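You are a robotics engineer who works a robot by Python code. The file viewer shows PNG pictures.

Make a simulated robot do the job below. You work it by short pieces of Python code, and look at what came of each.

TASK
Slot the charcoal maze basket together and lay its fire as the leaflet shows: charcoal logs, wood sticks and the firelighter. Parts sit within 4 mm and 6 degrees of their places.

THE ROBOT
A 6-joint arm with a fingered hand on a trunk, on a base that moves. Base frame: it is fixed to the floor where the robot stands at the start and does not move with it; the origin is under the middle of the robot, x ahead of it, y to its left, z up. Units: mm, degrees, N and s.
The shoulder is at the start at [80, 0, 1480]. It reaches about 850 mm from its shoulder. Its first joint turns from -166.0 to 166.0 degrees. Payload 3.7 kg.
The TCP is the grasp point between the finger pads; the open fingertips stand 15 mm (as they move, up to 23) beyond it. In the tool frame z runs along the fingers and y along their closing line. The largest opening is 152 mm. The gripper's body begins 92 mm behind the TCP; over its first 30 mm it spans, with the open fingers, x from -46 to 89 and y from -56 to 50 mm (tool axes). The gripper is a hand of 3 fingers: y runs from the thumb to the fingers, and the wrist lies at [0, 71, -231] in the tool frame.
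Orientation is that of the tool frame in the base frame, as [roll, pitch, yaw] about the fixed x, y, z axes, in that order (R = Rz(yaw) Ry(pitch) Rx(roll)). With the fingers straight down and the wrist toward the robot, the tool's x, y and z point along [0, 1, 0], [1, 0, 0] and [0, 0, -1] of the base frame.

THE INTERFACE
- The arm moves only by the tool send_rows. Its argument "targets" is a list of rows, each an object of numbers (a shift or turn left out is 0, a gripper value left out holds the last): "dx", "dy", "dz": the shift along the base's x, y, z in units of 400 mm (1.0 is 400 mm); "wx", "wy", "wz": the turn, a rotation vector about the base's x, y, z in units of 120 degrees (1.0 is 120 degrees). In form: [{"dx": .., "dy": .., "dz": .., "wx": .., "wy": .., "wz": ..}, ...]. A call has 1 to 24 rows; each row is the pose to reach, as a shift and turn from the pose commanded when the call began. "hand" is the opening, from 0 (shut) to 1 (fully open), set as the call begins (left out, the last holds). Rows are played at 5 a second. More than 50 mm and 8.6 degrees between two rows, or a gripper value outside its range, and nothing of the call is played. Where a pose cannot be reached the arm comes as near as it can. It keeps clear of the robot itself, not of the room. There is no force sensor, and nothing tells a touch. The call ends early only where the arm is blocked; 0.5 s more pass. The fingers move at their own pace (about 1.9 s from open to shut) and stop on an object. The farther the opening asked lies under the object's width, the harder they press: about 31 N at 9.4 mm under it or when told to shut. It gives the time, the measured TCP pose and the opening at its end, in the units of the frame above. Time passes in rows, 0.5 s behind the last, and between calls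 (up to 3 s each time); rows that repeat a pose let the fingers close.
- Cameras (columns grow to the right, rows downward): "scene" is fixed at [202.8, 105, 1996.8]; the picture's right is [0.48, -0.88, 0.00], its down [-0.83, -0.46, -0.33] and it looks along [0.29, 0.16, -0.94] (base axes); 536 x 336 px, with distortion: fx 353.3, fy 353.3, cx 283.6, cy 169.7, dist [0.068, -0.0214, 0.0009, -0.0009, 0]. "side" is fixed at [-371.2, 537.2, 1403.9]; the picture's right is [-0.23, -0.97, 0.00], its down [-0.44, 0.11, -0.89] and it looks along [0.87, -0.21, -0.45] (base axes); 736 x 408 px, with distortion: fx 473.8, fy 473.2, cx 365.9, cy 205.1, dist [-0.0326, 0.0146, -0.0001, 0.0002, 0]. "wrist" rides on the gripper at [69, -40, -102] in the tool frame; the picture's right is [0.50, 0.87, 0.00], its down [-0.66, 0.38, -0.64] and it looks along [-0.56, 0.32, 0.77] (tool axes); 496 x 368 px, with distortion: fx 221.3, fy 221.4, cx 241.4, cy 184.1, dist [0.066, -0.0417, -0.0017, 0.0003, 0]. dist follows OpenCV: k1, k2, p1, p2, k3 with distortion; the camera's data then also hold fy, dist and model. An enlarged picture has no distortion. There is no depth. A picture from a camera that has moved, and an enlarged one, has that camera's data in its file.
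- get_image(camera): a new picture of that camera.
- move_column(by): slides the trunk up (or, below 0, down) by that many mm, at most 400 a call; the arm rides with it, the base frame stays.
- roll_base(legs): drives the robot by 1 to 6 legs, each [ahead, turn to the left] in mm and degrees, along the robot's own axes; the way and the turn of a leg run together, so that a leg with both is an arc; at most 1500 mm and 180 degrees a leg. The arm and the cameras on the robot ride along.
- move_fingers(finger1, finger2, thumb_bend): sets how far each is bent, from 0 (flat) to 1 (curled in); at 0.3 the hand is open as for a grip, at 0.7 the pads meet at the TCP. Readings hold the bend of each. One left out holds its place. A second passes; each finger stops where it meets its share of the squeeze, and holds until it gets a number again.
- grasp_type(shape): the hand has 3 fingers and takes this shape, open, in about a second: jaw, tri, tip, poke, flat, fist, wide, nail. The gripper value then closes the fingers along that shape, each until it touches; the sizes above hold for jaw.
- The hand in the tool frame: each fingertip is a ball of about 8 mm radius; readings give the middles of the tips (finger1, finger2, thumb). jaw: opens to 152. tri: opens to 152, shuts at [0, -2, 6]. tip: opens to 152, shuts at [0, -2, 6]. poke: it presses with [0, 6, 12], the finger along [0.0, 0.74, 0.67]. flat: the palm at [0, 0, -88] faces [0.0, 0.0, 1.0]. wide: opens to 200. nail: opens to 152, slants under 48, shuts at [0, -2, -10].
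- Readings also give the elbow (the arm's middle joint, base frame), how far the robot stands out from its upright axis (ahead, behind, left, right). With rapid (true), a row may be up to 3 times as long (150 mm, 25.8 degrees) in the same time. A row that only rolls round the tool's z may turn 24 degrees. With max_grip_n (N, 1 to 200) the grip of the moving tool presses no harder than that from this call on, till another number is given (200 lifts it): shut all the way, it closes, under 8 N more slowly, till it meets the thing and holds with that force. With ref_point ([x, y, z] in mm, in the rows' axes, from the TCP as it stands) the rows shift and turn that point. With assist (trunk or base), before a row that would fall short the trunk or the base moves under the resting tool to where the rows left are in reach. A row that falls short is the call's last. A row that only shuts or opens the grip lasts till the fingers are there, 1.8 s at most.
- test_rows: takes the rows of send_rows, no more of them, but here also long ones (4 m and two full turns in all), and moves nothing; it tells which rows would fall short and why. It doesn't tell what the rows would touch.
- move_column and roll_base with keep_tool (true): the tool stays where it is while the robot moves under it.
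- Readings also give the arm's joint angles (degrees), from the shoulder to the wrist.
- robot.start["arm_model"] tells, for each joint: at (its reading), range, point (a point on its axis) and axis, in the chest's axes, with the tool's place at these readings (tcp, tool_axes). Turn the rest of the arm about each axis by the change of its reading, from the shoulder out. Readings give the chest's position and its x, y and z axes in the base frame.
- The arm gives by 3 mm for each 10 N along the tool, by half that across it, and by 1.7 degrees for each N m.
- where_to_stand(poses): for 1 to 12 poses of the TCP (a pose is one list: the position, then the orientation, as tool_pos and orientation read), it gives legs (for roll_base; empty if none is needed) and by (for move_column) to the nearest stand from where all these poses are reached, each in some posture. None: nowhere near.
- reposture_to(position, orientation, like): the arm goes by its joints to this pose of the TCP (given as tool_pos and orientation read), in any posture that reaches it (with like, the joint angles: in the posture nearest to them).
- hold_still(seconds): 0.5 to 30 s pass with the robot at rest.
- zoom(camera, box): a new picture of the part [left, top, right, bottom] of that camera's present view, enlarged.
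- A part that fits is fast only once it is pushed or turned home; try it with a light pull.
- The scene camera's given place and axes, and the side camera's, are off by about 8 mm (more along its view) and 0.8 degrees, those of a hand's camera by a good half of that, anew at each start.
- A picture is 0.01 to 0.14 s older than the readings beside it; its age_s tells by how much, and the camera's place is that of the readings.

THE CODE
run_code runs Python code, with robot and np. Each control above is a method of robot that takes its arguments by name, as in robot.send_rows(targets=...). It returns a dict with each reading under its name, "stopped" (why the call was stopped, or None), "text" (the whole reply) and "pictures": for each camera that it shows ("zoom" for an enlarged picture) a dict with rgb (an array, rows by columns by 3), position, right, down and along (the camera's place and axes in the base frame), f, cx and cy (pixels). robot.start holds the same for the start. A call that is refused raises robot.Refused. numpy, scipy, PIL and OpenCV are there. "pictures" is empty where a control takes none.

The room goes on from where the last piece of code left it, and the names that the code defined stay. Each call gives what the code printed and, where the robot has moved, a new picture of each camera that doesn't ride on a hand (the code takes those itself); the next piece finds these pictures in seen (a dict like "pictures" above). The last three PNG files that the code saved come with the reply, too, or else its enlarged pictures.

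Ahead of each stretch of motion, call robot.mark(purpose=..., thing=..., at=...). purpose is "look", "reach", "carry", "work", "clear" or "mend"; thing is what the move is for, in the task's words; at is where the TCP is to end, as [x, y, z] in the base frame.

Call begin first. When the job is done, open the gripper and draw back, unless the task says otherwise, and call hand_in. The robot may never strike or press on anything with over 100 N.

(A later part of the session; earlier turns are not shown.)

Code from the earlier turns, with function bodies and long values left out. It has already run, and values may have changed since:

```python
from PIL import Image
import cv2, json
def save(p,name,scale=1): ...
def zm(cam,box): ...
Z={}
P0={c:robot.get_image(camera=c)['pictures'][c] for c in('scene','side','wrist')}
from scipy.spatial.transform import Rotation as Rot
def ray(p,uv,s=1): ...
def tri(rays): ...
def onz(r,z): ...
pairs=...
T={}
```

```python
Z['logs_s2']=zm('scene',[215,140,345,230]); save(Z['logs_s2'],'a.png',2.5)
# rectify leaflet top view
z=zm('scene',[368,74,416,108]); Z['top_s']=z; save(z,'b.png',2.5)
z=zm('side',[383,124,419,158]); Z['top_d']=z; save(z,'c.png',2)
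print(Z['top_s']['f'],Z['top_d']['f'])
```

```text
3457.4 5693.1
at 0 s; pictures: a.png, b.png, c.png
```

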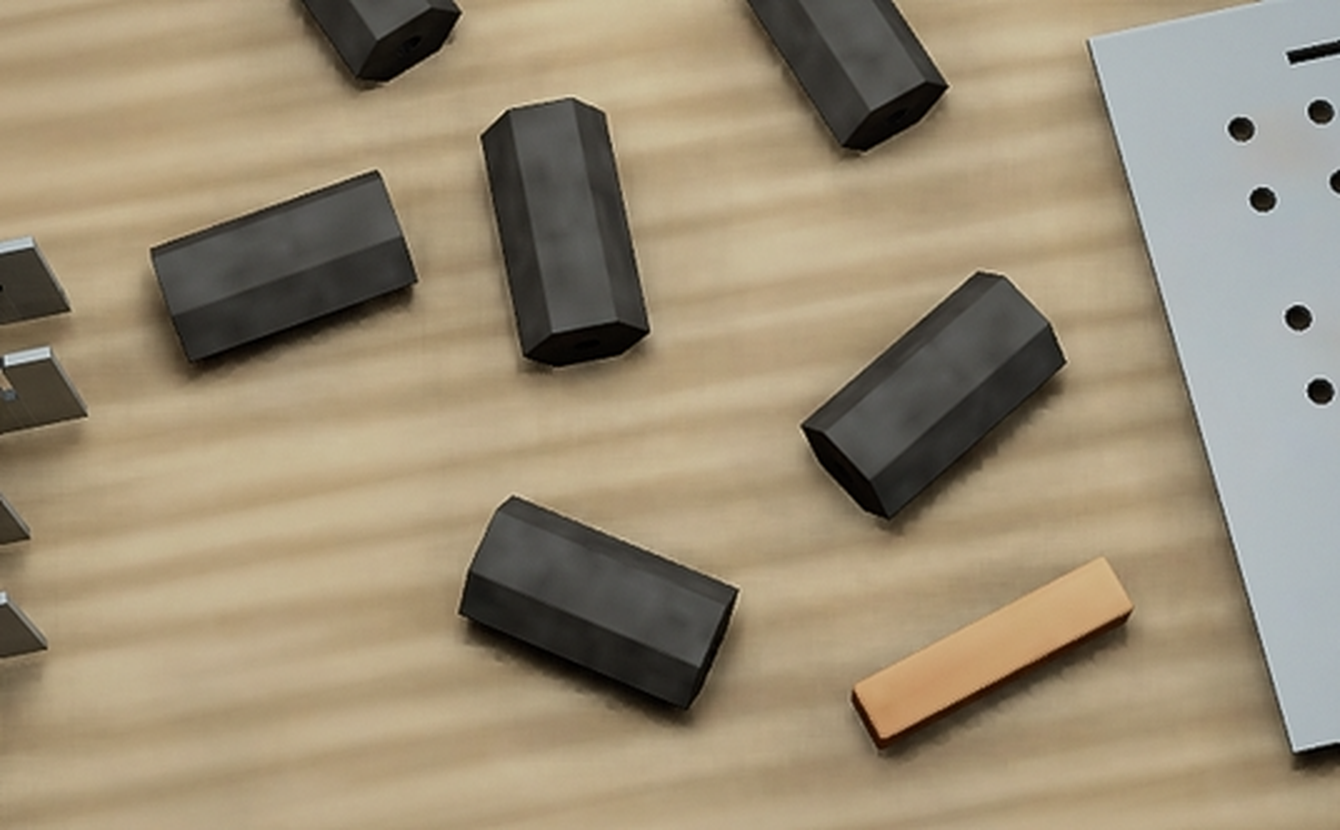

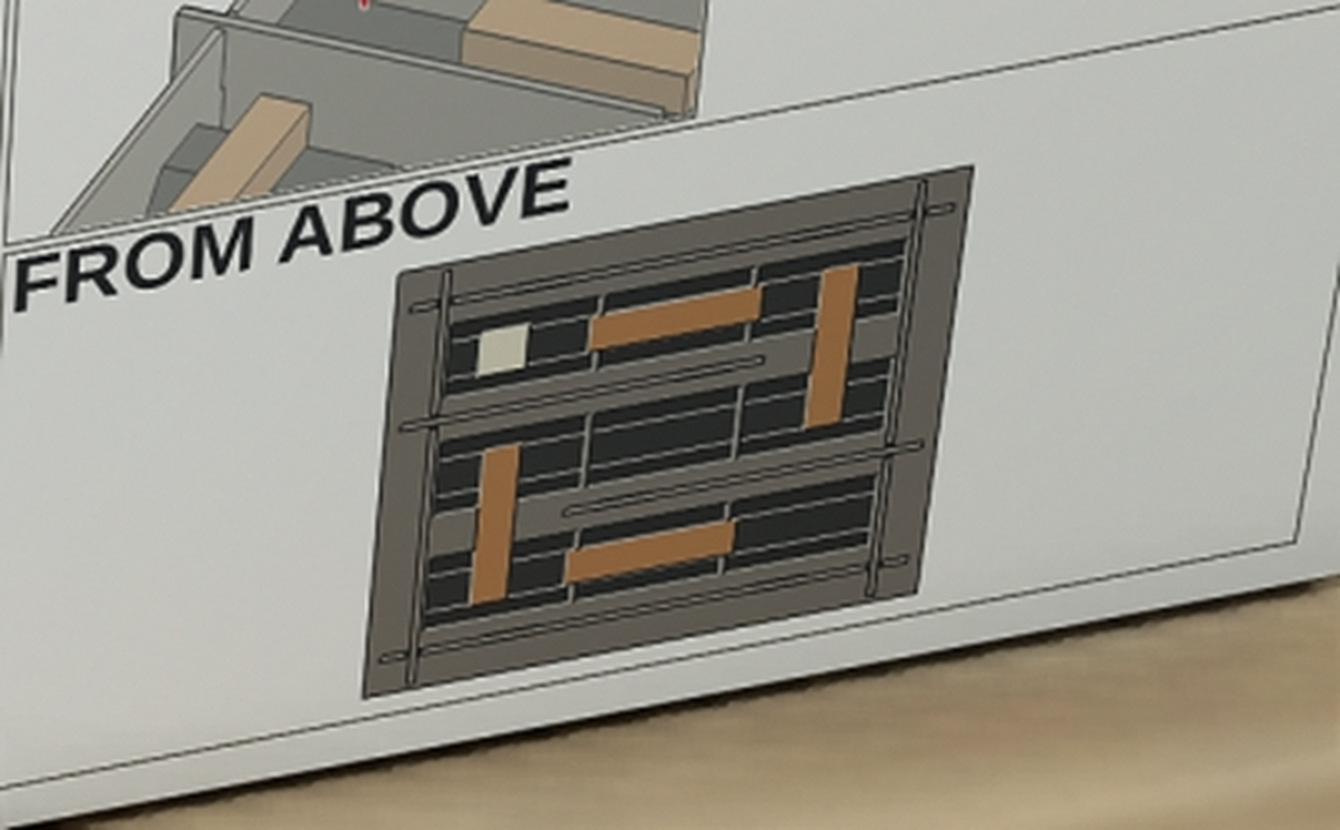

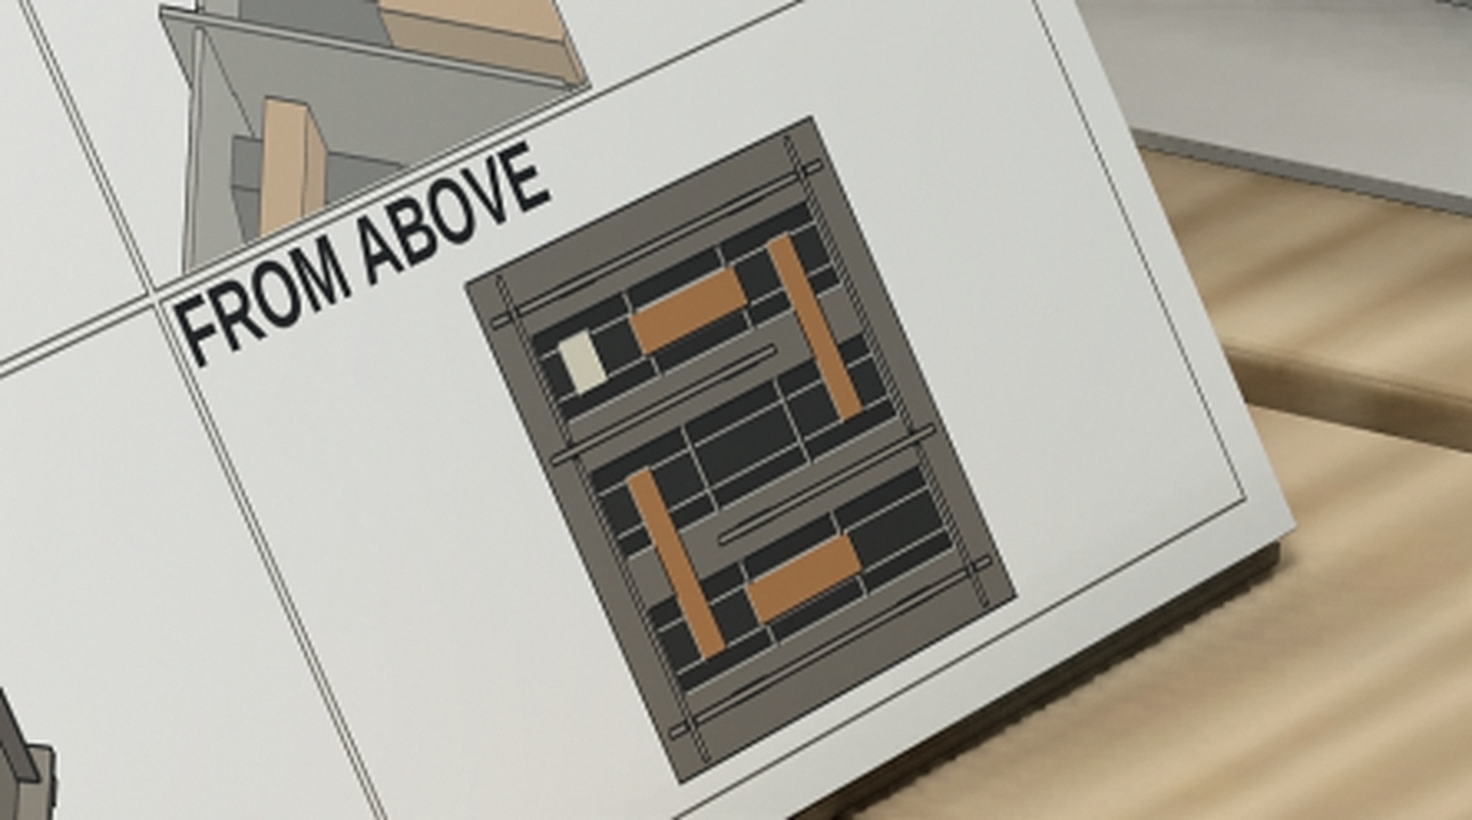

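```python
def rect_top(p,s,cs,W=332,H=271,k=4):
    src=(np.array(cs,float)+.5)/s-.5
    dst=np.array([[-W/2,H/2],[W/2,H/2],[W/2,-H/2],[-W/2,-H/2]])
    d2=np.c_[dst[:,0]*k+700,560-dst[:,1]*k]
    Hm=cv2.getPerspectiveTransform(src.astype('f4'),d2.astype('f4'))
    return cv2.warpPerspective(p['rgb'],Hm,(1400,1120),flags=cv2.INTER_CUBIC)
a=rect_top(Z['top_s'],2.5,[(399,271),(974,165),(916,592),(363,697)])
b=rect_top(Z['top_d'],2,[(466,285),(811,116),(1016,596),(681,783)])
Image.fromarray(a).save('a.png');Image.fromarray(b).save('b.png')
pairs={
'L1a':(('logs_s2',(875,477),2.5),('logs_d',(1194,421),2)),
'L1b':(('logs_s2',(822,432),2.5),('logs_d',(1132,421),2)),
'L1c':(('logs_s2',(1003,276),2.5),('logs_d',(1135,315),2)),
'L1d':(('logs_s2',(1049,321),2.5),('logs_d',(1195,315),2)),
'L1e':(('logs_s2',(889,518),2.5),('logs_d',(1224,471),2)),
'L1f':(('logs_s2',(802,426),2.5),('logs_d',(1100,468),2)),
'S1a':(('logs_s2',(853,690),2.5),('logs_d',(1327,546),2)),
'S1b':(('logs_s2',(878,739),2.5),('logs_d',(1386,553),2)),
'S1c':(('logs_s2',(1133,603),2.5),('logs_d',(1437,424),2)),
'S1d':(('logs_s2',(1103,557),2.5),('logs_d',(1382,417),2)),
'S1e':(('logs_s2',(881,750),2.5),('logs_d',(1384,602),2)),
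'Fa':(('logs_s',(1210,585),2.5),('logs_d',(973,163),2)),
'Fb':(('logs_s',(1258,634),2.5),('logs_d',(1034,166),2)),
'Fc':(('logs_s',(1315,588),2.5),('logs_d',(1039,135),2)),
'Fd':(('logs_s',(1267,539),2.5),('logs_d',(980,132),2)),
'Fe':(('logs_s',(1253,660),2.5),('logs_d',(1032,213),2)),
}
for k,v in pairs.items():
    X,e=tri([ray(Z[n],uv,s) for n,uv,s in v]);T[k]=X; print(k,X,np.round(e,1))
for a,b in [('L1a','L1b'),('L1b','L1c'),('L1a','L1d'),('L1e','L1f'),('S1a','S1b'),('S1b','S1c'),('S1a','S1d'),('Fa','Fb'),('Fb','Fc'),('Fc','Fd')]:
    d=T[b]-T[a]; print(a,b,np.linalg.norm(d).round(1),np.degrees(np.arctan2(d[1],d[0])).round(1))
```

```text
L1a [502.2 202.5 903.6] [1.1 1.1]
L1b [507.  225.5 904.3] [0.3 0.3]
L1c [589.  196.8 904.5] [0.7 0.7]
L1d [581.5 174.9 905.6] [0.7 0.7]
L1e [496.2 192.5 884.9] [0.7 0.7]
L1f [511.5 235.3 883.5] [0.5 0.5]
S1a [436.2 175.4 885.2] [1.5 1.5]
S1b [424.6 159.2 887.1] [0.8 0.8]
S1c [509.7 103.4 886.1] [0.4 0.4]
S1d [519.9 120.5 885.7] [1.1 1.1]
S1e [425.9 157.5 866.2] [0.8 0.8]
Fa [783.7 208.2 888.7] [0.7 0.7]
Fb [773.6 183.1 889.1] [0.2 0.2]
Fc [799.5 172.8 892.5] [0.6 0.6]
Fd [809.7 197.7 892.2] [0.8 0.8]
Fe [775.6 182.3 864.9] [0.7 0.7]
L1a L1b 23.5 78.1
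L1b L1c 86.8 -19.3
L1a L1d 84.0 -19.2
L1e L1f 45.4 70.4
S1a S1b 20.1 -125.7
S1b S1c 101.8 -33.2
S1a S1d 100.1 -33.3
Fa Fb 27.0 -112.0
Fb Fc 28.1 -21.8
Fc Fd 26.8 67.9
at 0 s; pictures: a.png, b.png
```

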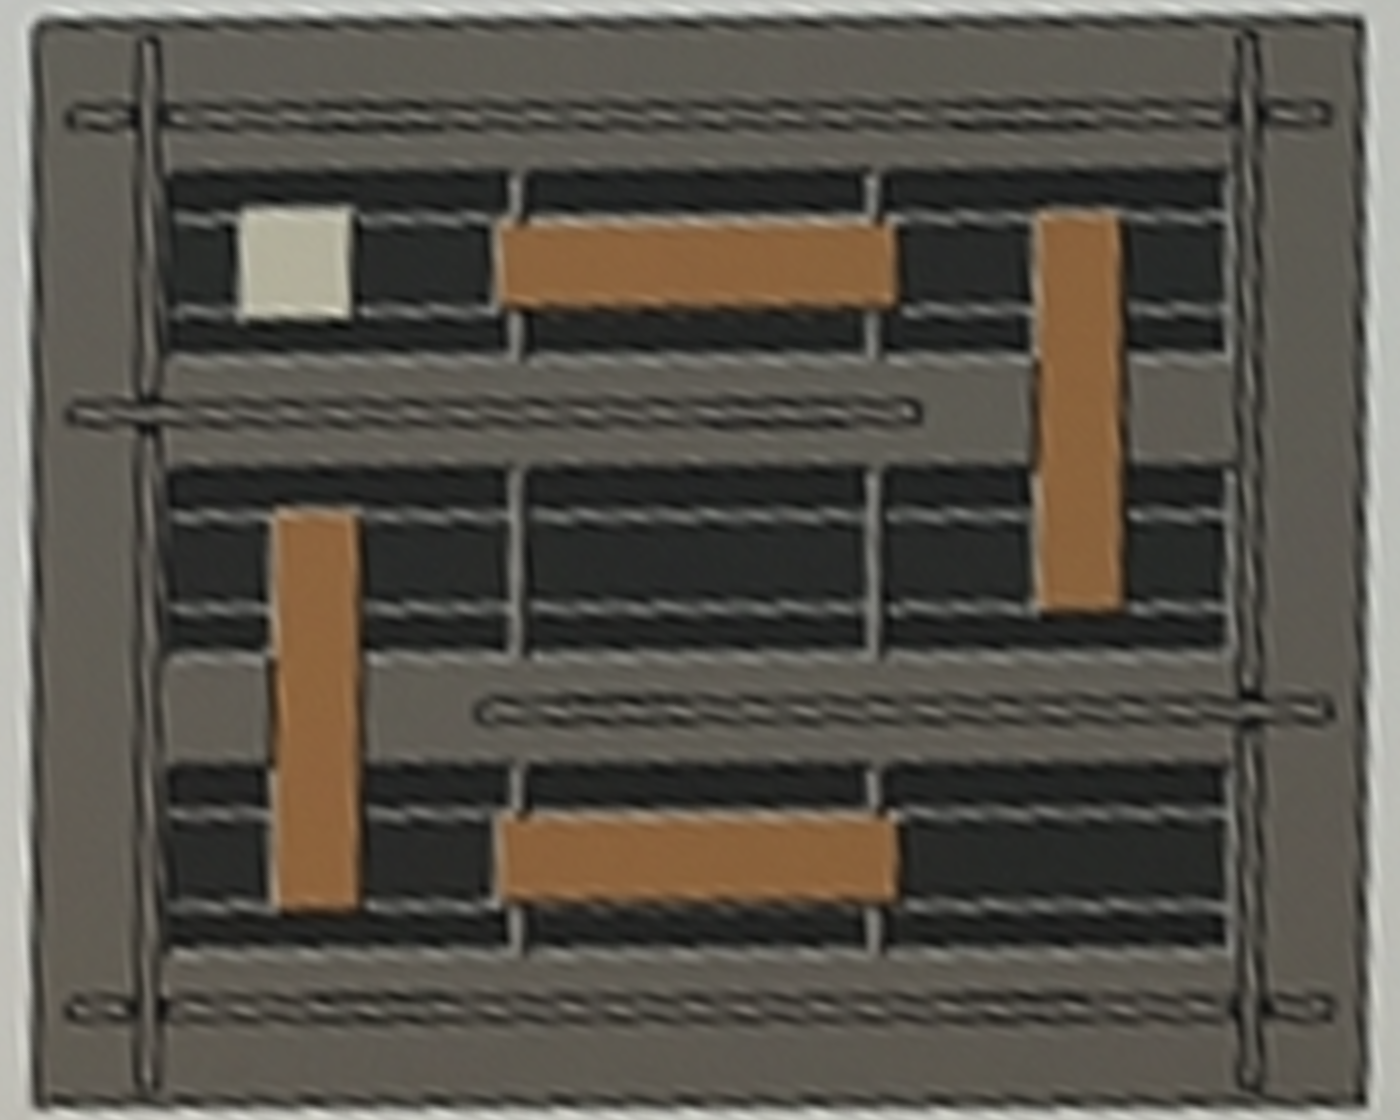

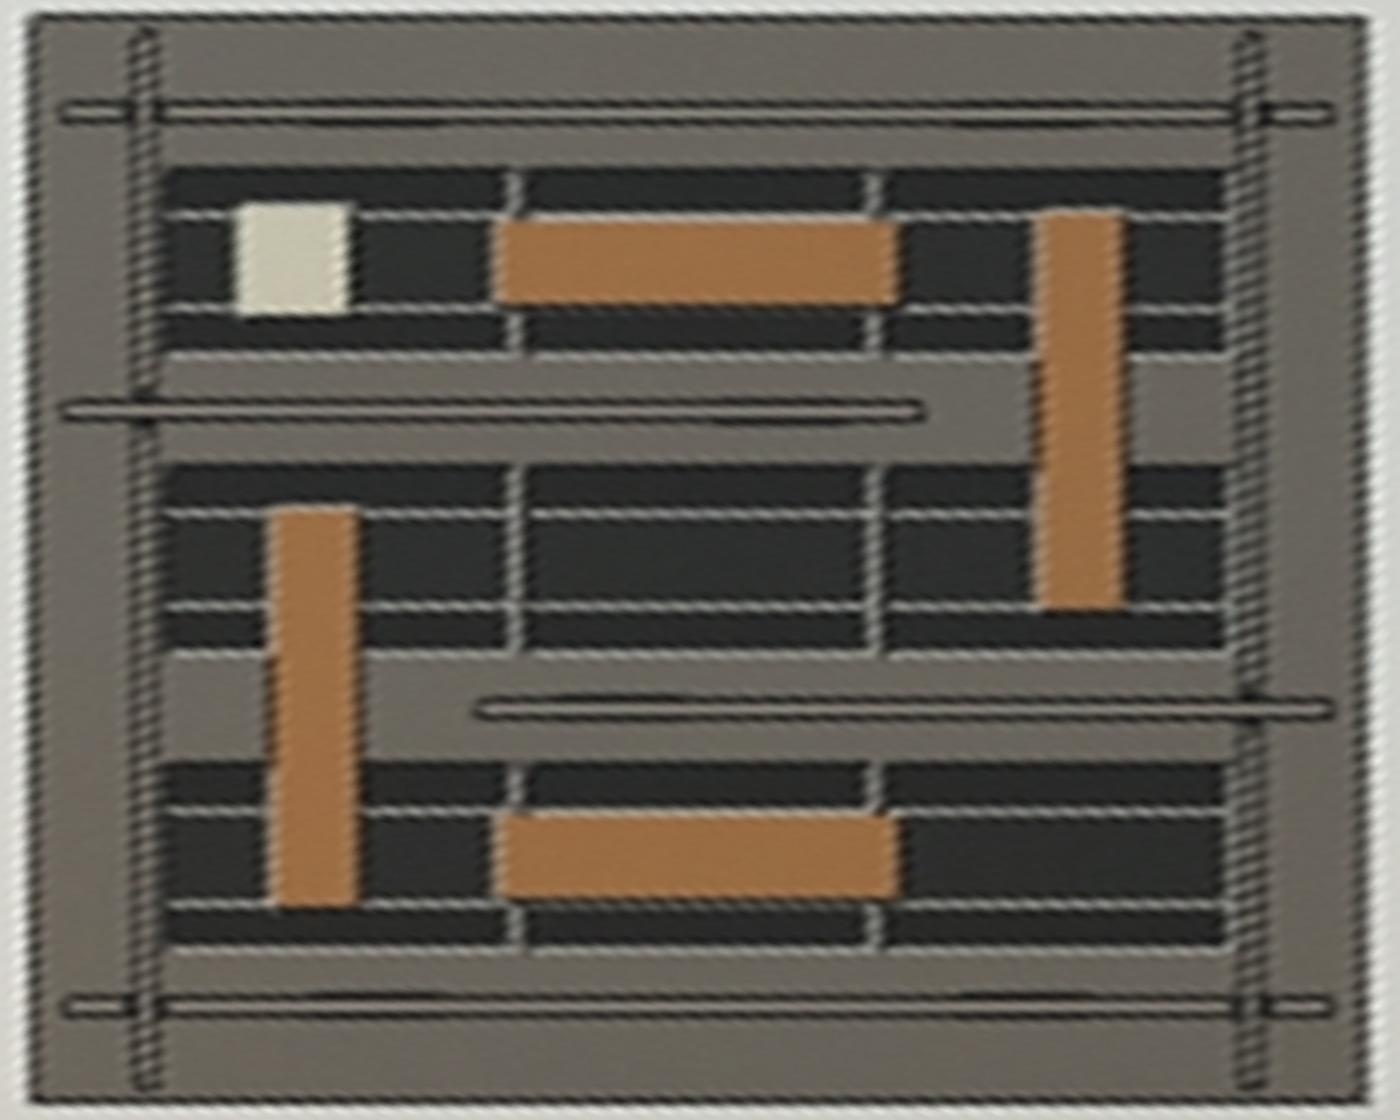

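```python
TH=np.radians(-48.25); U=np.array([np.cos(TH),np.sin(TH),0]); V=np.array([-np.sin(TH),np.cos(TH),0]); Zv=np.array([0,0,1.])
RT=np.c_[U,V,Zv]
def tt(X): return RT.T@np.array(X)
def ft(x): return RT@np.array(x,float)
def topface(n,s,pts,z):
    P=np.array([onz(ray(Z[n],p,s),z) for p in pts]); c=P.mean(0)
    d=(P[1]-P[0]+P[2]-P[3])/2; w=(P[3]-P[0]+P[2]-P[1])/2
    dt=tt(d)
    return tt(c),np.degrees(np.arctan2(dt[1],dt[0])),np.linalg.norm(d),np.linalg.norm(w)
obj={
'LA':('logs_s',[(453,107),(655,46),(675,93),(468,157)],905),
'LB':('logs_s',[(228,361),(282,163),(341,172),(287,371)],905),
'LC':('logs_s',[(578,469),(799,419),(813,473),(591,524)],905),
'LD':('logs_s',[(375,779),(250,599),(305,566),(432,743)],905),
'LE':('logs_s2',[(158,264),(380,182),(399,234),(176,317)],905),
'LF':('logs_s2',[(551,333),(512,109),(574,98),(616,321)],905),
'LG':('logs_s2',[(470,571),(697,665),(722,605),(496,514)],905),
'LH':('logs_s2',[(822,432),(1003,276),(1049,321),(875,477)],905),
'S1':('logs_s2',[(853,690),(1103,557),(1133,603),(878,739)],885.5),
'S2':('logs_s',[(459,292),(708,242),(721,287),(469,337)],885.5),
'S3':('base_s',[(395,17),(598,4),(605,43),(400,56)],885.5),
'S4':('base_s',[(1099,513),(1058,305),(1103,303),(1146,509)],885.5),
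'F':('logs_s',[(1210,585),(1267,539),(1315,588),(1258,634)],891),
}
for k,(n,p,z) in obj.items():
    c,a,l,w=topface(n,2.5,p,z); print(k,c,round(a,1),round(l,1),round(w,1))
print('LI',tt(onz(ray(Z['logs_s'],(830,725),2.5),905)))
for k in T:
    if k[0] in 'bp': print(k,tt(T[k]))
print('leaflet foot',tt(onz(ray(Z['logs_s'],(901,550),2.5),865)),tt(onz(ray(Z['logs_s'],(791,128),2.5),865)))
S=P0['scene']
for n,p in dict(tFL=(107,287),tFR=(479,206),tBL=(96,91),lfR=(422,97)).items(): print(n,tt(onz(ray(S,p),865)))
print('lf top',[tt(tri([ray(S,a),ray(P0['side'],b)])[0]) for a,b in[((298,34),(296,83)),((437,8),(388,60))]])
print('cams',tt(S['position']),tt(P0['side']['position']),'tcp',tt(robot.start['tool_pos']))
save(zm('scene',[200,270,370,335]),'a.png',2)
save(zm('side',[380,150,735,407]),'b.png',2)
```

```text
LA [172.9 974.7 905. ] 6.9 84.6 23.4
LB [ 53.2 925.8 905. ] 66.1 89.4 23.2
LC [187.1 804.1 905. ] 1.5 85.7 23.5
LD [ 41.7 752.9 905. ] 111.3 87.0 24.4
LE [ -2.9 637.  905. ] 8.9 83.8 21.2
LF [ 98.4 627.4 905. ] 87.5 86.5 23.0
LG [ 80.6 491.  905. ] -35.5 84.5 22.3
LH [213.9 538.9 905. ] 29.1 85.7 23.7
S1 [210.9 444.8 885.5] 15.2 100.9 19.1
S2 [166.9 901.3 885.5] 0.0 99.9 20.7
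S3 [480.2 716.2 885.5] -8.9 99.8 21.2
S4 [691.9 469.6 885.5] 79.0 100.9 21.5
F [385.1 716.7 891. ] 27.6 29.5 26.4
LI [211.7 691.7 905. ]
b_FL [303.4 659.6 884.3]
b_FR [637.2 660.2 883.9]
b_NR [635.5 388.4 883.7]
b_NL [302.7 388.  884.3]
p1L [-397.1  644.6  951.3]
p1R [-81.6 640.7 951. ]
p2L [-397.3  603.9  952.2]
p2R [-82.4 600.3 950.8]
p3L [-371.8  563.7  951.6]
p3R [-109.   560.5  951.2]
p4L [-372.7  522.9  952.1]
p4R [-109.6  519.9  951.2]
p5L [-347.9  482.4  951.3]
p5R [-135.1  480.3  950.4]
p6L [-348.3  442.   952.4]
p6R [-136.2  439.8  951.1]
p6Lb [-348.6  440.3  882.8]
p1Lb [-396.8  643.3  881.7]
leaflet foot [261.4 774.4 865. ] [264.2 968.9 865. ]
tFL [-450.4  364.2  865. ]
tFR [731.4 346.6 865. ]
tBL [-446.3 1051.7  865. ]
lfR [695.2 767.5 865. ]
lf top [array([ 259.9,  925.2, 1132.9]), array([ 691.3,  919.4, 1130.5])]
cams [  56.7  221.2 1996.8] [-648.    80.8 1403.9] tcp [ 486.9 -153.5 1027. ]
at 0 s; pictures: a.png, b.png
```

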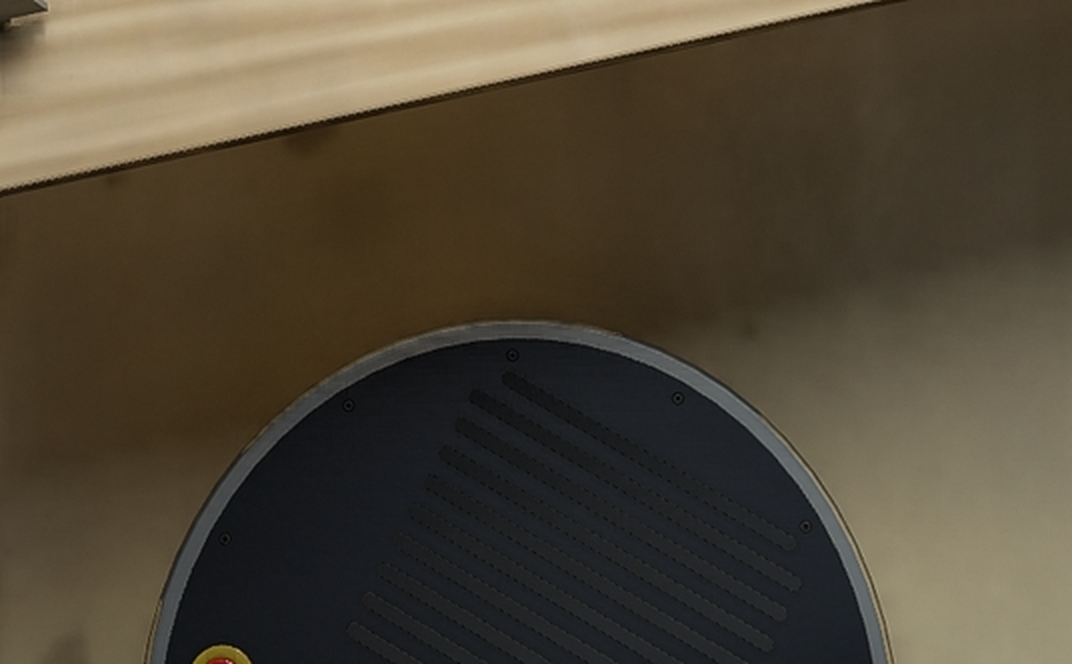

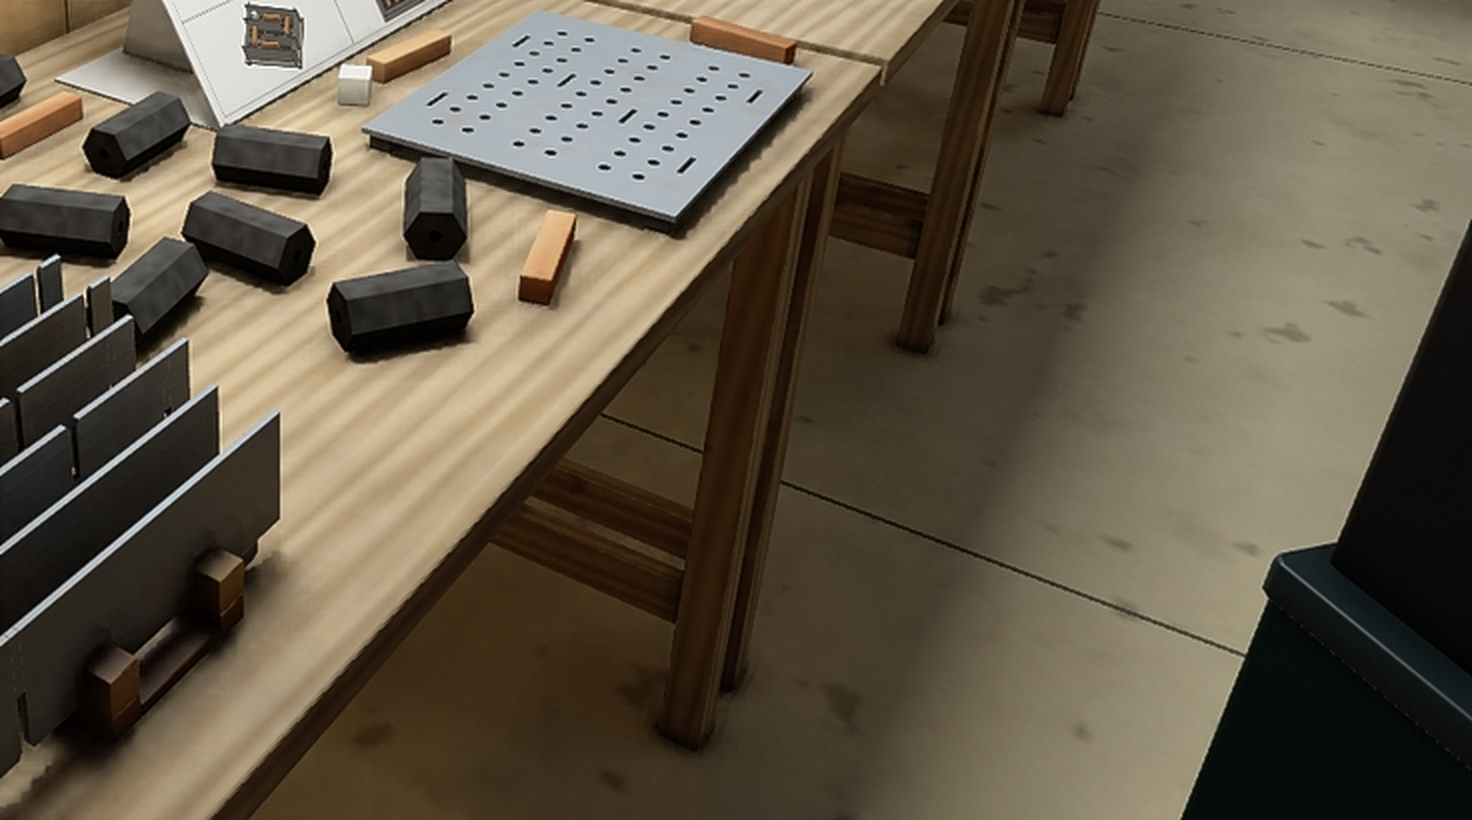

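```python
AM=robot.start['arm_model']; JI=[0,1,3,4,5,6]
q0=np.array(AM['at'])[JI]; PT=np.array(AM['point'])[JI]; AX=np.array(AM['axis'])[JI]; AX/=np.linalg.norm(AX,axis=1)[:,None]
RG=np.array(AM['range'])[JI]; TCP0=np.array(AM['tcp']); R0=np.array(AM['tool_axes']).T
R0=Rot.from_matrix(R0).as_matrix()
def rod(a,t):
    K=np.array([[0,-a[2],a[1]],[a[2],0,-a[0]],[-a[1],a[0],0]]); return np.eye(3)+np.sin(t)*K+(1-np.cos(t))*K@K
def fk(q,full=False):
    R=np.eye(3);t=np.zeros(3);ps=[];as_=[]
    for i in range(6):
        ps.append(R@PT[i]+t);as_.append(R@AX[i])
        Ri=rod(AX[i],np.radians(q[i]-q0[i])); t=R@(PT[i]-Ri@PT[i])+t; R=R@Ri
    if full: return R@TCP0+t,R@R0,np.array(ps),np.array(as_)
    return R@TCP0+t,R@R0
def ik(p,R,q,it=40):
    q=np.array(q,float)
    for _ in range(it):
        pp,RR,ps,as_=fk(q,True)
        e=np.r_[p-pp,300*Rot.from_matrix(R@RR.T).as_rotvec()]
        if np.linalg.norm(e)<.05: break
        J=np.r_[np.cross(as_,pp-ps).T,300*as_.T]
        dq=np.linalg.solve(J.T@J+25*np.eye(6),J.T@e); m=np.abs(dq).max()
        if m>.3: dq*=.3/m
        q=q+np.degrees(dq)
    return q,np.linalg.norm(e)
def Rdown(a):
    # tool x at angle a (deg) from the table's u axis, fingers down
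    x=np.cos(np.radians(a))*U+np.sin(np.radians(a))*V; z=-Zv
    return np.c_[x,np.cross(z,x),z]
def chest(u,v,hd,h):
    return ft([u,v,h]),rod(Zv,TH+np.radians(hd))
def margin(q): return np.minimum(q-RG[:,0],RG[:,1]-q)
print('start tool angle',np.degrees(np.arctan2(*(tt([0,1,0])[[1,0]]))))
print(RG)
# sweep yaw at a point straight ahead
for h in (1480,1350):
  for d in (400,550):
    c,Rc=chest(0,0,90,h); q=q0.copy()
    p=Rc.T@(ft([0,80+d,940])-c)
    q,e=ik(p,Rc.T@Rdown(180),[0,50,60,0,-100,0],200)
    out={}
    for sg in(1,-1):
        qq=q.copy()
        for a in range(0,181,10):
            qq,e=ik(p,Rc.T@Rdown(180+sg*a),qq); 
            if a%30==0: out[180+sg*a]=(qq.copy(),e)
    print('h',h,'d',d)
    for a in sorted(out): print('  ',a,out[a][0],round(out[a][1],1))
```

```text
start tool angle 138.25
[[-164.  164.]
 [ -66.  124.]
 [   2.  147.]
 [-164.  164.]
 [-115.   55.]
 [-172.  172.]]
h 1480 d 400
   0 [  0.    5.3  98.2   0.  -63.5 180. ] 0.0
   30 [  6.    7.2  95.7  23.6 -70.4 142.6] 0.0
   60 [  9.5  12.2  89.1  37.2 -85.9 112.9] 0.0
   90 [  10.    18.6   79.6   40.5 -102.7   87.6] 0.0
   120 [   8.    25.    69.4   34.6 -116.9   61.8] 0.0
   150 [   4.4   29.9   61.    20.2 -126.3   32.4] 0.0
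   180 [   0.    31.7   57.7   -0.  -129.4   -0. ] 0.0
   210 [  -4.4   29.8   61.1  -20.2 -126.3  -32.5] 0.0
   240 [  -8.    25.    69.4  -34.6 -116.9  -61.8] 0.0
   270 [ -10.    18.6   79.6  -40.4 -102.7  -87.7] 0.0
   300 [  -9.5   12.2   89.1  -37.1  -85.9 -112.9] 0.0
   330 [  -5.9    7.2   95.8  -23.6  -70.4 -142.6] 0.0
   360 [   0.     5.3   98.2    0.   -63.5 -180. ] 0.0
h 1480 d 550
   0 [  0.   33.9  53.8   0.  -47.7 180. ] 0.0
   30 [  4.2  36.7  48.4  26.7 -53.5 135.9] 0.0
   60 [  6.8  47.9  25.9  41.6 -62.8  97.1] 0.0
   90 [  7.3  49.6  25.6  38.2 -82.8  75.4] 29.1
   120 [   6.    51.    25.6   29.1 -100.6   52.4] 58.1
   150 [   3.3   51.9   25.6   15.5 -112.7   26.6] 77.3
   180 [   0.    52.2   25.6    0.  -116.8   -0. ] 82.9
   210 [  -3.3   51.9   25.6  -15.5 -112.6  -26.6] 77.2
   240 [  -5.9   51.    25.6  -29.1 -100.5  -52.4] 58.1
   270 [ -7.3  49.6  25.6 -38.2 -82.8 -75.4] 29.1
   300 [ -6.8  47.9  26.  -41.6 -62.8 -97.2] 0.0
   330 [  -4.1   36.7   48.5  -26.6  -53.5 -136. ] 0.0
   360 [   0.    33.9   53.8    0.   -47.7 -180. ] 0.0
h 1350 d 400
   0 [  0.   12.7 118.4   0.  -91.1 180. ] 0.0
   30 [  6.   14.3 116.   22.3 -95.6 153.2] 0.0
   60 [   9.6   18.5  109.3   39.1 -107.   129.3] 0.0
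   90 [  10.    23.9  100.4   48.  -121.6  107.2] 0.0
   120 [   8.    29.    91.4   47.7 -136.8   83.1] 0.0
   150 [   4.4   32.7   84.6   33.8 -150.    50.3] 0.0
   180 [   0.    34.    82.1   -0.  -156.1   -0. ] 0.0
   210 [  -4.4   32.7   84.6  -33.8 -150.   -50.3] 0.0
   240 [  -8.    29.    91.4  -47.7 -136.8  -83.1] 0.0
   270 [ -10.    23.9  100.4  -48.  -121.6 -107.2] 0.0
   300 [  -9.5   18.5  109.4  -39.  -107.  -129.4] 0.0
   330 [  -5.9   14.3  116.   -22.3  -95.6 -153.3] 0.0
   360 [   0.    12.7  118.4    0.   -91.1 -180. ] 0.0
h 1350 d 550
   0 [  0.   91.6 -51.8 105.8  -0.1  74.1] 1.3
   30 [  4.2  90.6 -48.6  72.  -22.3  81.9] 0.0
   60 [  6.8  87.1 -37.8  54.9 -46.3  74.7] 0.0
   90 [  7.3  80.4 -19.4  41.9 -72.6  65.4] 0.0
   120 [  6.   72.8   0.6  31.1 -98.1  51.3] 8.8
   150 [   3.3   73.4    0.6   16.4 -109.6   26.2] 30.7
   180 [   0.    73.7    0.6   -0.  -113.6   -0. ] 37.3
   210 [  -3.3   73.4    0.6  -16.4 -109.6  -26.3] 30.6
   240 [ -5.9  72.8   0.6 -31.1 -98.  -51.3] 8.7
   270 [ -7.3  80.4 -19.4 -41.9 -72.6 -65.5] 0.0
   300 [ -6.8  87.1 -37.8 -54.9 -46.2 -74.8] 0.0
   330 [ -4.1  90.6 -48.6 -72.  -22.3 -81.9] 0.0
   360 [  0.   91.6 -51.8 -97.8  -0.  -82.2] 1.3
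at 0 s; pictures: none, as the robot has not moved
```

```python
L1=np.linalg.norm(PT[2]-PT[1]); L2=np.linalg.norm(PT[4]-PT[2]); print(L1,L2, R0.T@(PT[4]-TCP0), R0.T@AX[5])
WO=R0.T@(PT[4]-TCP0); A7=R0.T@AX[5]
# closed-form IK (elbow below), chest frame
qz=np.zeros(6); pz,Rz,psz,axz=fk(qz,True); print(psz,np.round(axz,3),pz,np.round(Rz,3))
def ika(p,R):
    w=p+R@WO-np.array([80,.2,.1]); r=np.hypot(w[0],w[1]); D=np.linalg.norm(w)
    c=(D*D-L1*L1-L2*L2)/(2*L1*L2)
    if abs(c)>1: return None
    q=np.zeros(6); q[0]=-np.degrees(np.arctan2(w[1],w[0])); el=np.arccos(c)
    s=np.arctan2(r,-w[2])-np.arctan2(L2*np.sin(el),L1+L2*np.cos(el))
    q[1]=np.degrees(s); q[2]=np.degrees(el)
    return q
for d in (400,):
    c,Rc=chest(0,0,90,1480)
    print(ika(Rc.T@(ft([0,80+d,940])-c),Rc.T@Rdown(90)))
```

```text
343.1159716480712 264.05096099048757 [  -0.    70.6 -230.5] [ 0.  -0.6  0.8]
[[  80.     0.3   98.3]
 [  80.1    0.2    0.1]
 [ 115.     0.2 -341.2]
 [  80.     0.1 -425. ]
 [  80.     0.1 -602.9]
 [  79.9    0.1 -672.9]] [[ 0. -0. -1.]
 [ 0. -1.  0.]
 [ 0. -1.  0.]
 [-0. -0. -1.]
 [ 0. -1.  0.]
 [-0. -0. -1.]] [ 174.     0.1 -824.9] [[ 0.   0.8  0.6]
 [ 1.   0.  -0. ]
 [-0.   0.6 -0.8]]
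[10.  24.5 66.1  0.   0.   0. ]
at 0 s; pictures: none, as the robot has not moved
```

```python
oa=np.arctan2(35,341.3); ob=np.arctan2(35,261.7)
def ika(p,R,flip=False):
    w=p+R@WO-np.array([80,.2,.1]); r=np.hypot(w[0],w[1]); D=np.linalg.norm(w)
    c=(D*D-L1*L1-L2*L2)/(2*L1*L2)
    if abs(c)>1: return None
    q=np.zeros(6); q[0]=-np.arctan2(w[1],w[0]); el=np.arccos(c)
    s=np.arctan2(r,-w[2])-np.arctan2(L2*np.sin(el),L1+L2*np.cos(el))
    q[1]=s-oa; q[2]=el+oa+ob
    Rf=rod(-Zv,q[0])@rod(np.array([0,-1.,0]),q[1]+q[2])
    M=Rf.T@R@Rz.T
    import warnings
    with warnings.catch_warnings():
        warnings.simplefilter('ignore'); e=Rot.from_matrix(M).as_euler('ZYZ')
    q[3:]=-e
    if flip: q[3:]=[q[3]+np.pi,-q[4],q[5]+np.pi]
    q=np.degrees(q); return (q+180)%360-180
c,Rc=chest(0,0,90,1480)
print(ika(Rc.T@(ft([0,480,940])-c),Rc.T@Rdown(90)))
for z in (890,940,1030):
    print('z',z,' rho:',list(range(0,181,15)))
    for d in (200,250,300,350,400,440,470,500,530,560):
        row=[]
        for rho in range(0,181,15):
            q=ika(Rc.T@(ft([0,80+d,z])-c),Rc.T@Rdown(rho))
            row.append('    -    ' if q is None else '%4d/%4d'%(q[4],q[5]))
        print(d,' '.join(row))
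```

```text
[  10.    18.6   79.6   40.5 -102.7   87.6]
z 890  rho: [0, 15, 30, 45, 60, 75, 90, 105, 120, 135, 150, 165, 180]
200  -48/ 179  -52/ 150  -62/ 127  -73/ 111  -85/  98  -95/  87 -104/  76 -113/  66 -120/  55 -125/  43 -130/  29 -133/  15 -134/   0
250  -51/ 179  -54/ 154  -62/ 133  -73/ 116  -83/ 103  -93/  91 -103/  80 -111/  69 -118/  57 -124/  44 -129/  30 -132/  15 -132/   0
300  -53/ 179  -56/ 156  -63/ 135  -72/ 119  -82/ 105  -92/  93 -101/  81 -109/  70 -116/  58 -122/  45 -126/  30 -129/  15 -130/   0
350  -53/ 179  -56/ 157  -62/ 137  -70/ 120  -80/ 106  -89/  93  -98/  81 -105/  69 -112/  57 -117/  43 -121/  29 -124/  15 -124/   0
400  -52/ 179  -54/ 157  -60/ 137  -68/ 120  -77/ 106  -85/  92  -93/  80 -100/  67 -106/  54 -110/  41 -113/  27 -114/  13 -114/   0
440  -50/ 179  -52/ 157  -57/ 136  -65/ 119  -73/ 104  -81/  90  -88/  77  -94/  63  -97/  49     -         -         -         -    
470  -47/ 179  -49/ 156  -54/ 135  -62/ 117  -69/ 102  -77/  87  -82/  72     -         -         -         -         -         -    
500  -43/ 179  -45/ 155  -50/ 133  -57/ 114  -64/  97  -67/  79     -         -         -         -         -         -         -    
530  -37/ 179  -39/ 153  -44/ 129  -49/ 107     -         -         -         -         -         -         -         -         -    
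560     -         -         -         -         -         -         -         -         -         -         -         -         -    
z 940  rho: [0, 15, 30, 45, 60, 75, 90, 105, 120, 135, 150, 165, 180]
200  -58/ 179  -62/ 154  -71/ 133  -82/ 117  -93/ 105 -103/  94 -113/  84 -121/  73 -129/  62 -135/  49 -140/  35 -143/  18 -144/   0
250  -62/ 179  -65/ 157  -72/ 138  -82/ 122  -92/ 109 -102/  98 -111/  87 -120/  76 -127/  64 -134/  51 -139/  36 -142/  18 -143/   0
300  -64/ 179  -66/ 159  -73/ 141  -81/ 125  -90/ 112 -100/ 100 -109/  89 -117/  77 -125/  65 -131/  51 -136/  36 -140/  18 -141/   0
350  -64/ 179  -66/ 160  -72/ 142  -80/ 126  -88/ 113  -97/ 100 -106/  89 -114/  77 -121/  64 -127/  50 -132/  34 -135/  17 -136/   0
400  -63/ 179  -65/ 160  -70/ 142  -77/ 126  -85/ 112  -94/ 100 -102/  87 -110/  75 -116/  61 -122/  47 -126/  32 -128/  16 -129/   0
440  -61/ 179  -63/ 160  -67/ 142  -74/ 125  -82/ 111  -90/  98  -98/  85 -105/  72 -110/  58 -114/  43 -117/  29 -118/  14 -118/   0
470  -58/ 179  -60/ 159  -65/ 141  -71/ 124  -79/ 109  -87/  96  -94/  82 -100/  68 -103/  53     -         -         -         -    
500  -55/ 179  -57/ 159  -61/ 140  -68/ 122  -75/ 107  -82/  92  -87/  77     -         -         -         -         -         -    
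530  -51/ 179  -53/ 158  -57/ 138  -63/ 119  -69/ 103  -74/  85     -         -         -         -         -         -         -    
560  -45/ 179  -46/ 156  -50/ 134  -55/ 113     -         -         -         -         -         -         -         -         -    
z 1030  rho: [0, 15, 30, 45, 60, 75, 90, 105, 120, 135, 150, 165, 180]
200  -80/ 179  -83/ 160  -91/ 143 -100/ 130 -110/ 119 -119/ 110 -128/ 101 -136/  93 -144/  83 -151/  71 -158/  55 -163/  32 -165/   0
250  -84/ 179  -86/ 162  -92/ 147  -99/ 134 -108/ 123 -117/ 113 -125/ 104 -134/  94 -142/  84 -149/  71 -156/  55 -161/  31 -163/   0
300  -85/ 179  -87/ 164  -91/ 149  -98/ 136 -106/ 125 -114/ 114 -123/ 104 -131/  94 -139/  82 -146/  69 -153/  52 -157/  29 -159/   0
350  -84/ 179  -86/ 164  -90/ 150  -96/ 137 -104/ 125 -111/ 114 -120/ 103 -128/  92 -135/  79 -143/  65 -149/  47 -153/  25 -155/   0
400  -82/ 179  -83/ 164  -87/ 150  -93/ 136 -100/ 124 -108/ 112 -116/ 100 -124/  88 -131/  75 -138/  60 -143/  43 -147/  22 -148/   0
440  -79/ 179  -81/ 164  -84/ 149  -90/ 135  -97/ 122 -104/ 110 -112/  98 -119/  85 -126/  71 -132/  56 -137/  39 -140/  20 -141/   0
470  -77/ 179  -78/ 164  -82/ 148  -87/ 134  -94/ 121 -101/ 108 -109/  95 -116/  82 -122/  67 -127/  52 -131/  35 -133/  17 -133/   0
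500  -74/ 179  -75/ 163  -78/ 147  -84/ 132  -90/ 119  -97/ 105 -104/  92 -111/  78 -116/  63 -119/  47 -118/  30     -         -    
530  -70/ 179  -71/ 162  -75/ 146  -80/ 131  -86/ 116  -93/ 102  -99/  87 -103/  72     -         -         -         -         -    
560  -65/ 179  -66/ 161  -70/ 144  -75/ 128  -81/ 112  -86/  97  -87/  78     -         -         -         -         -         -
at 0 s; pictures: none, as the robot has not moved
```

```python
def ikfast(p,R):
    # p,R in a chest-aligned frame; returns margin (deg), q
    w=p+R@WO-np.array([80,.2,.1]); r=np.hypot(w[0],w[1]); D=np.linalg.norm(w)
    c=(D*D-L1*L1-L2*L2)/(2*L1*L2)
    if c>.975: return -(D-603)-1,None
    q1=-np.arctan2(w[1],w[0]); el=np.arccos(c); s=np.arctan2(r,-w[2])-np.arctan2(L2*np.sin(el),L1+L2*np.cos(el))
    q2=s-oa;q3=el+oa+ob
    M=(rod(-Zv,q1)@rod(np.array([0,-1.,0]),q2+q3)).T@R@Rz.T
    b=np.arccos(np.clip(M[2,2],-1,1)); a=np.arctan2(M[1,2],M[0,2]); g=np.arctan2(M[2,1],-M[2,0])
    q=np.degrees([q1,q2,q3,-a,-b,-g])
    return min(margin(q).min(),(603-D)*.7),q
BC=np.array([469.7,524.])
def Rgrip(a,tau): return Rdown(a)@rod(np.array([0,1.,0]),np.radians(tau))
picks={'p1':(-239.5,642.6),'p2':(-240,602),'p3':(-240.4,562),'p4':(-241,521.4),'p5':(-241.5,481.3),'p6':(-242,441)}
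places={'back':((0,111.7),(0,180)),'front':((0,-111.7),(0,180)),'left':((-138,0),(90,)),'right':((138,0),(-90,)),'dback':((-51,37.2),(0,)),'dfront':((51,-37.2),(180,))}
def best(su,sv,pk,pl,taus=(0,10,-10,20,-20)):
    c,Rc=chest(su,sv-80,90,1480); res=[]
    for a in (0,180):
      for tau in taus:
        R=Rc.T@Rgrip(a,tau)
        m1=[ikfast(Rc.T@(ft([*picks[pk],z])-c),R) for z in(945,1015)]
        if min(m[0] for m in m1)<-10: continue
        for rot in places[pl][1]:
            R2=Rc.T@Rgrip(a+rot,tau)
            m2=[ikfast(Rc.T@(ft([*(BC+places[pl][0]),z])-c),R2) for z in(945,1025 if pl not in('back','front') else 970)]
            mm=min(m[0] for m in m1+m2)
            same=None if mm<0 else (np.sign(m1[0][1][5])==np.sign(m2[0][1][5]))
            res.append((round(mm,0),a,tau,rot,same))
    return sorted(res,key=lambda r:-min(r[0],8)+abs(r[2])*.1-(2 if r[4] else 0))[:1]
for sv in (250,320,380,440):
  for su in (60,110,160,210):
    o=[best(su,sv,pk,pl) for pk,pl in [('p1','back'),('p2','front'),('p4','left'),('p3','right'),('p3','left'),('p4','right'),('p5','dback'),('p6','dfront')]]
    print(su,sv,[ (int(x[0][0]),x[0][1],x[0][2],x[0][3],'s' if x[0][4] else 'x') if x else None for x in o])
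```

```text
60 250 [(19, 0, 10, 0, 'x'), (23, 0, 0, 0, 'x'), (-18, 0, 20, 90, 'x'), (-4, 0, -20, -90, 'x'), (-18, 0, 20, 90, 'x'), (-4, 0, -20, -90, 'x'), (19, 0, 0, 0, 'x'), (5, 0, -20, 180, 's')]
110 250 [(25, 0, 0, 0, 'x'), (21, 0, 0, 0, 'x'), (-8, 180, 20, 90, 'x'), (8, 0, 0, -90, 's'), (-9, 180, 0, 90, 'x'), (8, 0, 0, -90, 's'), (20, 0, 0, 0, 'x'), (-2, 0, -20, 180, 'x')]
160 250 [(21, 0, -10, 0, 'x'), (19, 0, 0, 0, 'x'), (-1, 180, 20, 90, 'x'), (27, 0, 0, -90, 's'), (0, 180, 20, 90, 'x'), (26, 0, 0, -90, 's'), (22, 0, 0, 0, 'x'), (-1, 180, 20, 180, 'x')]
210 250 [(13, 0, -20, 0, 'x'), (13, 0, -10, 0, 'x'), (-3, 180, 20, 90, 'x'), (25, 0, -10, -90, 's'), (-20, 0, 0, 90, 'x'), (16, 0, 0, -90, 's'), (25, 0, 0, 0, 'x'), (5, 180, 20, 180, 's')]
60 320 [(26, 0, 0, 0, 'x'), (16, 0, 0, 0, 'x'), (-26, 0, 20, 90, 'x'), (8, 0, -10, -90, 's'), (-26, 0, 20, 90, 'x'), (8, 0, -10, -90, 's'), (12, 0, 0, 0, 'x'), (6, 0, -20, 180, 's')]
110 320 [(29, 0, 0, 0, 'x'), (13, 0, 0, 0, 'x'), (-7, 180, 20, 90, 'x'), (18, 0, 0, -90, 's'), (-8, 180, 20, 90, 'x'), (17, 0, 0, -90, 's'), (13, 0, 0, 0, 'x'), (0, 0, -20, 180, 'x')]
160 320 [(29, 0, 0, 0, 'x'), (12, 0, 0, 0, 'x'), (-1, 180, 20, 90, 'x'), (19, 0, 0, -90, 's'), (-2, 180, 20, 90, 'x'), (19, 0, 0, -90, 's'), (15, 0, 0, 0, 'x'), (3, 180, 20, 180, 's')]
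210 320 [(22, 0, -10, 0, 'x'), (12, 0, 0, 0, 'x'), (1, 180, 10, 90, 'x'), (20, 0, 0, -90, 's'), (1, 180, 10, 90, 'x'), (20, 0, 0, -90, 's'), (19, 0, 0, 0, 'x'), (8, 180, 20, 180, 's')]
60 380 [(22, 0, 0, 0, 'x'), (11, 0, -10, 180, 's'), (-9, 180, 20, 90, 'x'), (10, 0, 0, -90, 's'), (-33, 0, 20, 90, 'x'), (10, 0, 0, -90, 's'), (9, 0, -10, 0, 'x'), (8, 0, -20, 180, 's')]
110 380 [(23, 0, 0, 0, 'x'), (7, 0, -10, 180, 's'), (-4, 180, 20, 90, 'x'), (10, 0, 0, -90, 's'), (-6, 180, 20, 90, 'x'), (10, 0, 0, -90, 's'), (7, 0, 0, 0, 'x'), (3, 0, -20, 180, 's')]
160 380 [(25, 0, 0, 0, 'x'), (11, 0, -20, 180, 's'), (1, 180, 20, 90, 'x'), (11, 0, 0, -90, 's'), (-1, 180, 20, 90, 'x'), (11, 0, 0, -90, 's'), (10, 0, 0, 0, 'x'), (7, 180, 20, 180, 's')]
210 380 [(19, 0, 0, 0, 'x'), (7, 0, -20, 180, 's'), (3, 180, 10, 90, 'x'), (13, 0, 0, -90, 's'), (1, 180, 0, 90, 'x'), (13, 0, 0, -90, 's'), (13, 0, 0, 0, 'x'), (11, 180, 20, 180, 's')]
60 440 [(16, 0, 0, 0, 'x'), (11, 0, 0, 180, 's'), (-3, 180, 20, 90, 'x'), (3, 0, 0, -90, 's'), (-7, 180, 20, 90, 'x'), (3, 0, 0, -90, 's'), (3, 0, -10, 0, 'x'), (8, 0, -20, 180, 's')]
110 440 [(17, 0, 0, 0, 'x'), (7, 0, 0, 180, 's'), (1, 180, 20, 90, 'x'), (3, 0, 0, -90, 's'), (-2, 180, 20, 90, 'x'), (3, 0, 0, -90, 's'), (1, 0, 0, 0, 'x'), (8, 0, -20, 180, 's')]
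160 440 [(19, 0, 0, 0, 'x'), (11, 0, -10, 180, 's'), (5, 180, 20, 90, 'x'), (3, 0, 0, -90, 's'), (2, 180, 20, 90, 'x'), (3, 0, 0, -90, 's'), (4, 0, 0, 0, 'x'), (13, 180, 20, 180, 's')]
210 440 [(23, 0, 0, 0, 'x'), (10, 0, -10, 180, 's'), (3, 180, 10, 90, 'x'), (4, 0, 0, -90, 's'), (3, 180, 10, 90, 'x'), (4, 0, 0, -90, 's'), (7, 0, 0, 0, 'x'), (13, 180, 20, 180, 's')]
at 0 s; pictures: none, as the robot has not moved
```

```python
def opts(su,sv,pk,pl,hd=90):
    c,Rc=chest(su-80*np.cos(np.radians(hd)),sv-80*np.sin(np.radians(hd)),hd,1480); res=[]
    for a in range(0,360,60):
        R=Rc.T@Rdown(a)
        m1=[ikfast(Rc.T@(ft([*picks[pk],z])-c),R) for z in(945,1020)]
        if min(m[0] for m in m1)<0: continue
        for rot in places[pl][1]:
            R2=Rc.T@Rdown(a+rot)
            m2=[ikfast(Rc.T@(ft([*(BC+places[pl][0]),z])-c),R2) for z in(945,1025 if pl not in('back','front') else 985)]
            mm=min(m[0] for m in m1+m2)
            if mm<0: continue
            j1,j2=m1[0][1][5],m2[0][1][5]
            res.append((int(mm),a,rot,int(j1),int(j2)))
    return res
for su,sv in [(150,200),(200,200),(250,200),(150,260),(200,260),(250,260),(150,320),(200,320),(150,380),(200,380)]:
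    print(su,sv)
    for pk,pl in [('p1','back'),('p2','front'),('p4','left'),('p3','right'),('p3','left'),('p4','right'),('p5','dback'),('p6','dfront')]:
        print('   ',pk,pl,opts(su,sv,pk,pl))
```

```text
150 200
    p1 back []
    p2 front [(5, 0, 0, -116, 116), (11, 60, 180, 155, -110)]
    p4 left []
    p3 right [(9, 0, -90, -118, -127), (7, 60, -90, 161, 142)]
    p3 left []
    p4 right [(9, 0, -90, -117, -127), (2, 60, -90, 166, 142)]
    p5 dback [(26, 0, 0, -115, 134)]
    p6 dfront [(0, 120, 180, 109, -169)]
200 200
    p1 back []
    p2 front []
    p4 left []
    p3 right [(3, 60, -90, 164, 150)]
    p3 left []
    p4 right [(7, 0, -90, -108, -129)]
    p5 dback [(18, 0, 0, -108, 141)]
    p6 dfront [(4, 120, 180, 109, -164)]
250 200
    p1 back []
    p2 front []
    p4 left []
    p3 right []
    p3 left []
    p4 right []
    p5 dback []
    p6 dfront [(5, 120, 180, 104, -158)]
150 260
    p1 back [(12, 0, 0, -117, 129), (5, 60, 0, 158, 69), (9, 60, 180, 158, -90)]
    p2 front [(16, 0, 0, -117, 110), (4, 60, 180, 164, -117)]
    p4 left []
    p3 right [(25, 0, -90, -116, -138), (0, 60, -90, 169, 138)]
    p3 left []
    p4 right [(23, 0, -90, -114, -138)]
    p5 dback [(19, 0, 0, -111, 130)]
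    p6 dfront []
200 260
    p1 back [(4, 60, 0, 160, 78), (4, 60, 180, 160, -89)]
    p2 front [(2, 0, 0, -106, 112), (1, 60, 180, 167, -113)]
    p4 left []
    p3 right [(13, 0, -90, -108, -137), (7, 120, -90, 98, 84)]
    p3 left []
    p4 right [(23, 0, -90, -107, -137), (10, 120, -90, 106, 84)]
    p5 dback [(23, 0, 0, -105, 136)]
    p6 dfront [(0, 60, 180, -169, -109)]
250 260
    p1 back []
    p2 front []
    p4 left []
    p3 right []
    p3 left []
    p4 right []
    p5 dback [(3, 0, 0, -95, 143)]
    p6 dfront [(3, 60, 180, -166, -105), (2, 120, 180, 115, -167)]
150 320
    p1 back [(30, 0, 0, -117, 125), (2, 60, 0, 166, 71), (2, 60, 180, 166, -98), (9, 120, 180, 98, -160)]
    p2 front [(9, 0, 0, -115, 102), (8, 120, 180, 104, 161)]
    p4 left []
    p3 right [(18, 0, -90, -112, -147), (4, 120, -90, 109, 72)]
    p3 left []
    p4 right [(17, 0, -90, -109, -147), (4, 120, -90, 114, 72)]
    p5 dback [(13, 0, 0, -106, 124)]
    p6 dfront [(5, 60, 180, -163, -118)]
200 320
    p1 back [(8, 0, 0, -108, 131)]
    p2 front [(9, 0, 0, -108, 103), (5, 120, 180, 102, 164)]
    p4 left []
    p3 right [(19, 0, -90, -106, -146), (3, 120, -90, 109, 81)]
    p3 left []
    p4 right [(19, 0, -90, -104, -146), (3, 120, -90, 114, 81)]
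    p5 dback [(17, 0, 0, -101, 129)]
    p6 dfront [(7, 60, 180, -160, -116)]
150 380
    p1 back [(23, 0, 0, -114, 121), (2, 120, 180, 106, -168)]
    p2 front [(3, 0, 0, -111, 94), (20, 120, 180, 112, 148)]
    p4 left []
    p3 right [(10, 0, -90, -108, -156), (2, 120, -90, 117, 70)]
    p3 left []
    p4 right [(10, 0, -90, -104, -156), (2, 60, -90, -166, 127), (2, 120, -90, 122, 70)]
    p5 dback [(8, 0, 0, -100, 117)]
    p6 dfront [(14, 60, 180, -153, -126), (6, 120, 180, 133, 162)]
200 380
    p1 back [(24, 0, 0, -107, 126), (7, 120, 180, 106, -162)]
    p2 front [(1, 0, 0, -105, 94), (19, 120, 180, 112, 148)]
    p4 left []
    p3 right [(12, 0, -90, -103, -155), (0, 60, -90, -169, 131)]
    p3 left []
    p4 right [(12, 0, -90, -99, -155), (5, 60, -90, -163, 131)]
    p5 dback [(11, 0, 0, -96, 120)]
    p6 dfront [(15, 60, 180, -151, -124), (4, 120, 180, 133, 164), (0, 180, 180, 78, 104)]
at 0 s; pictures: none, as the robot has not moved
```

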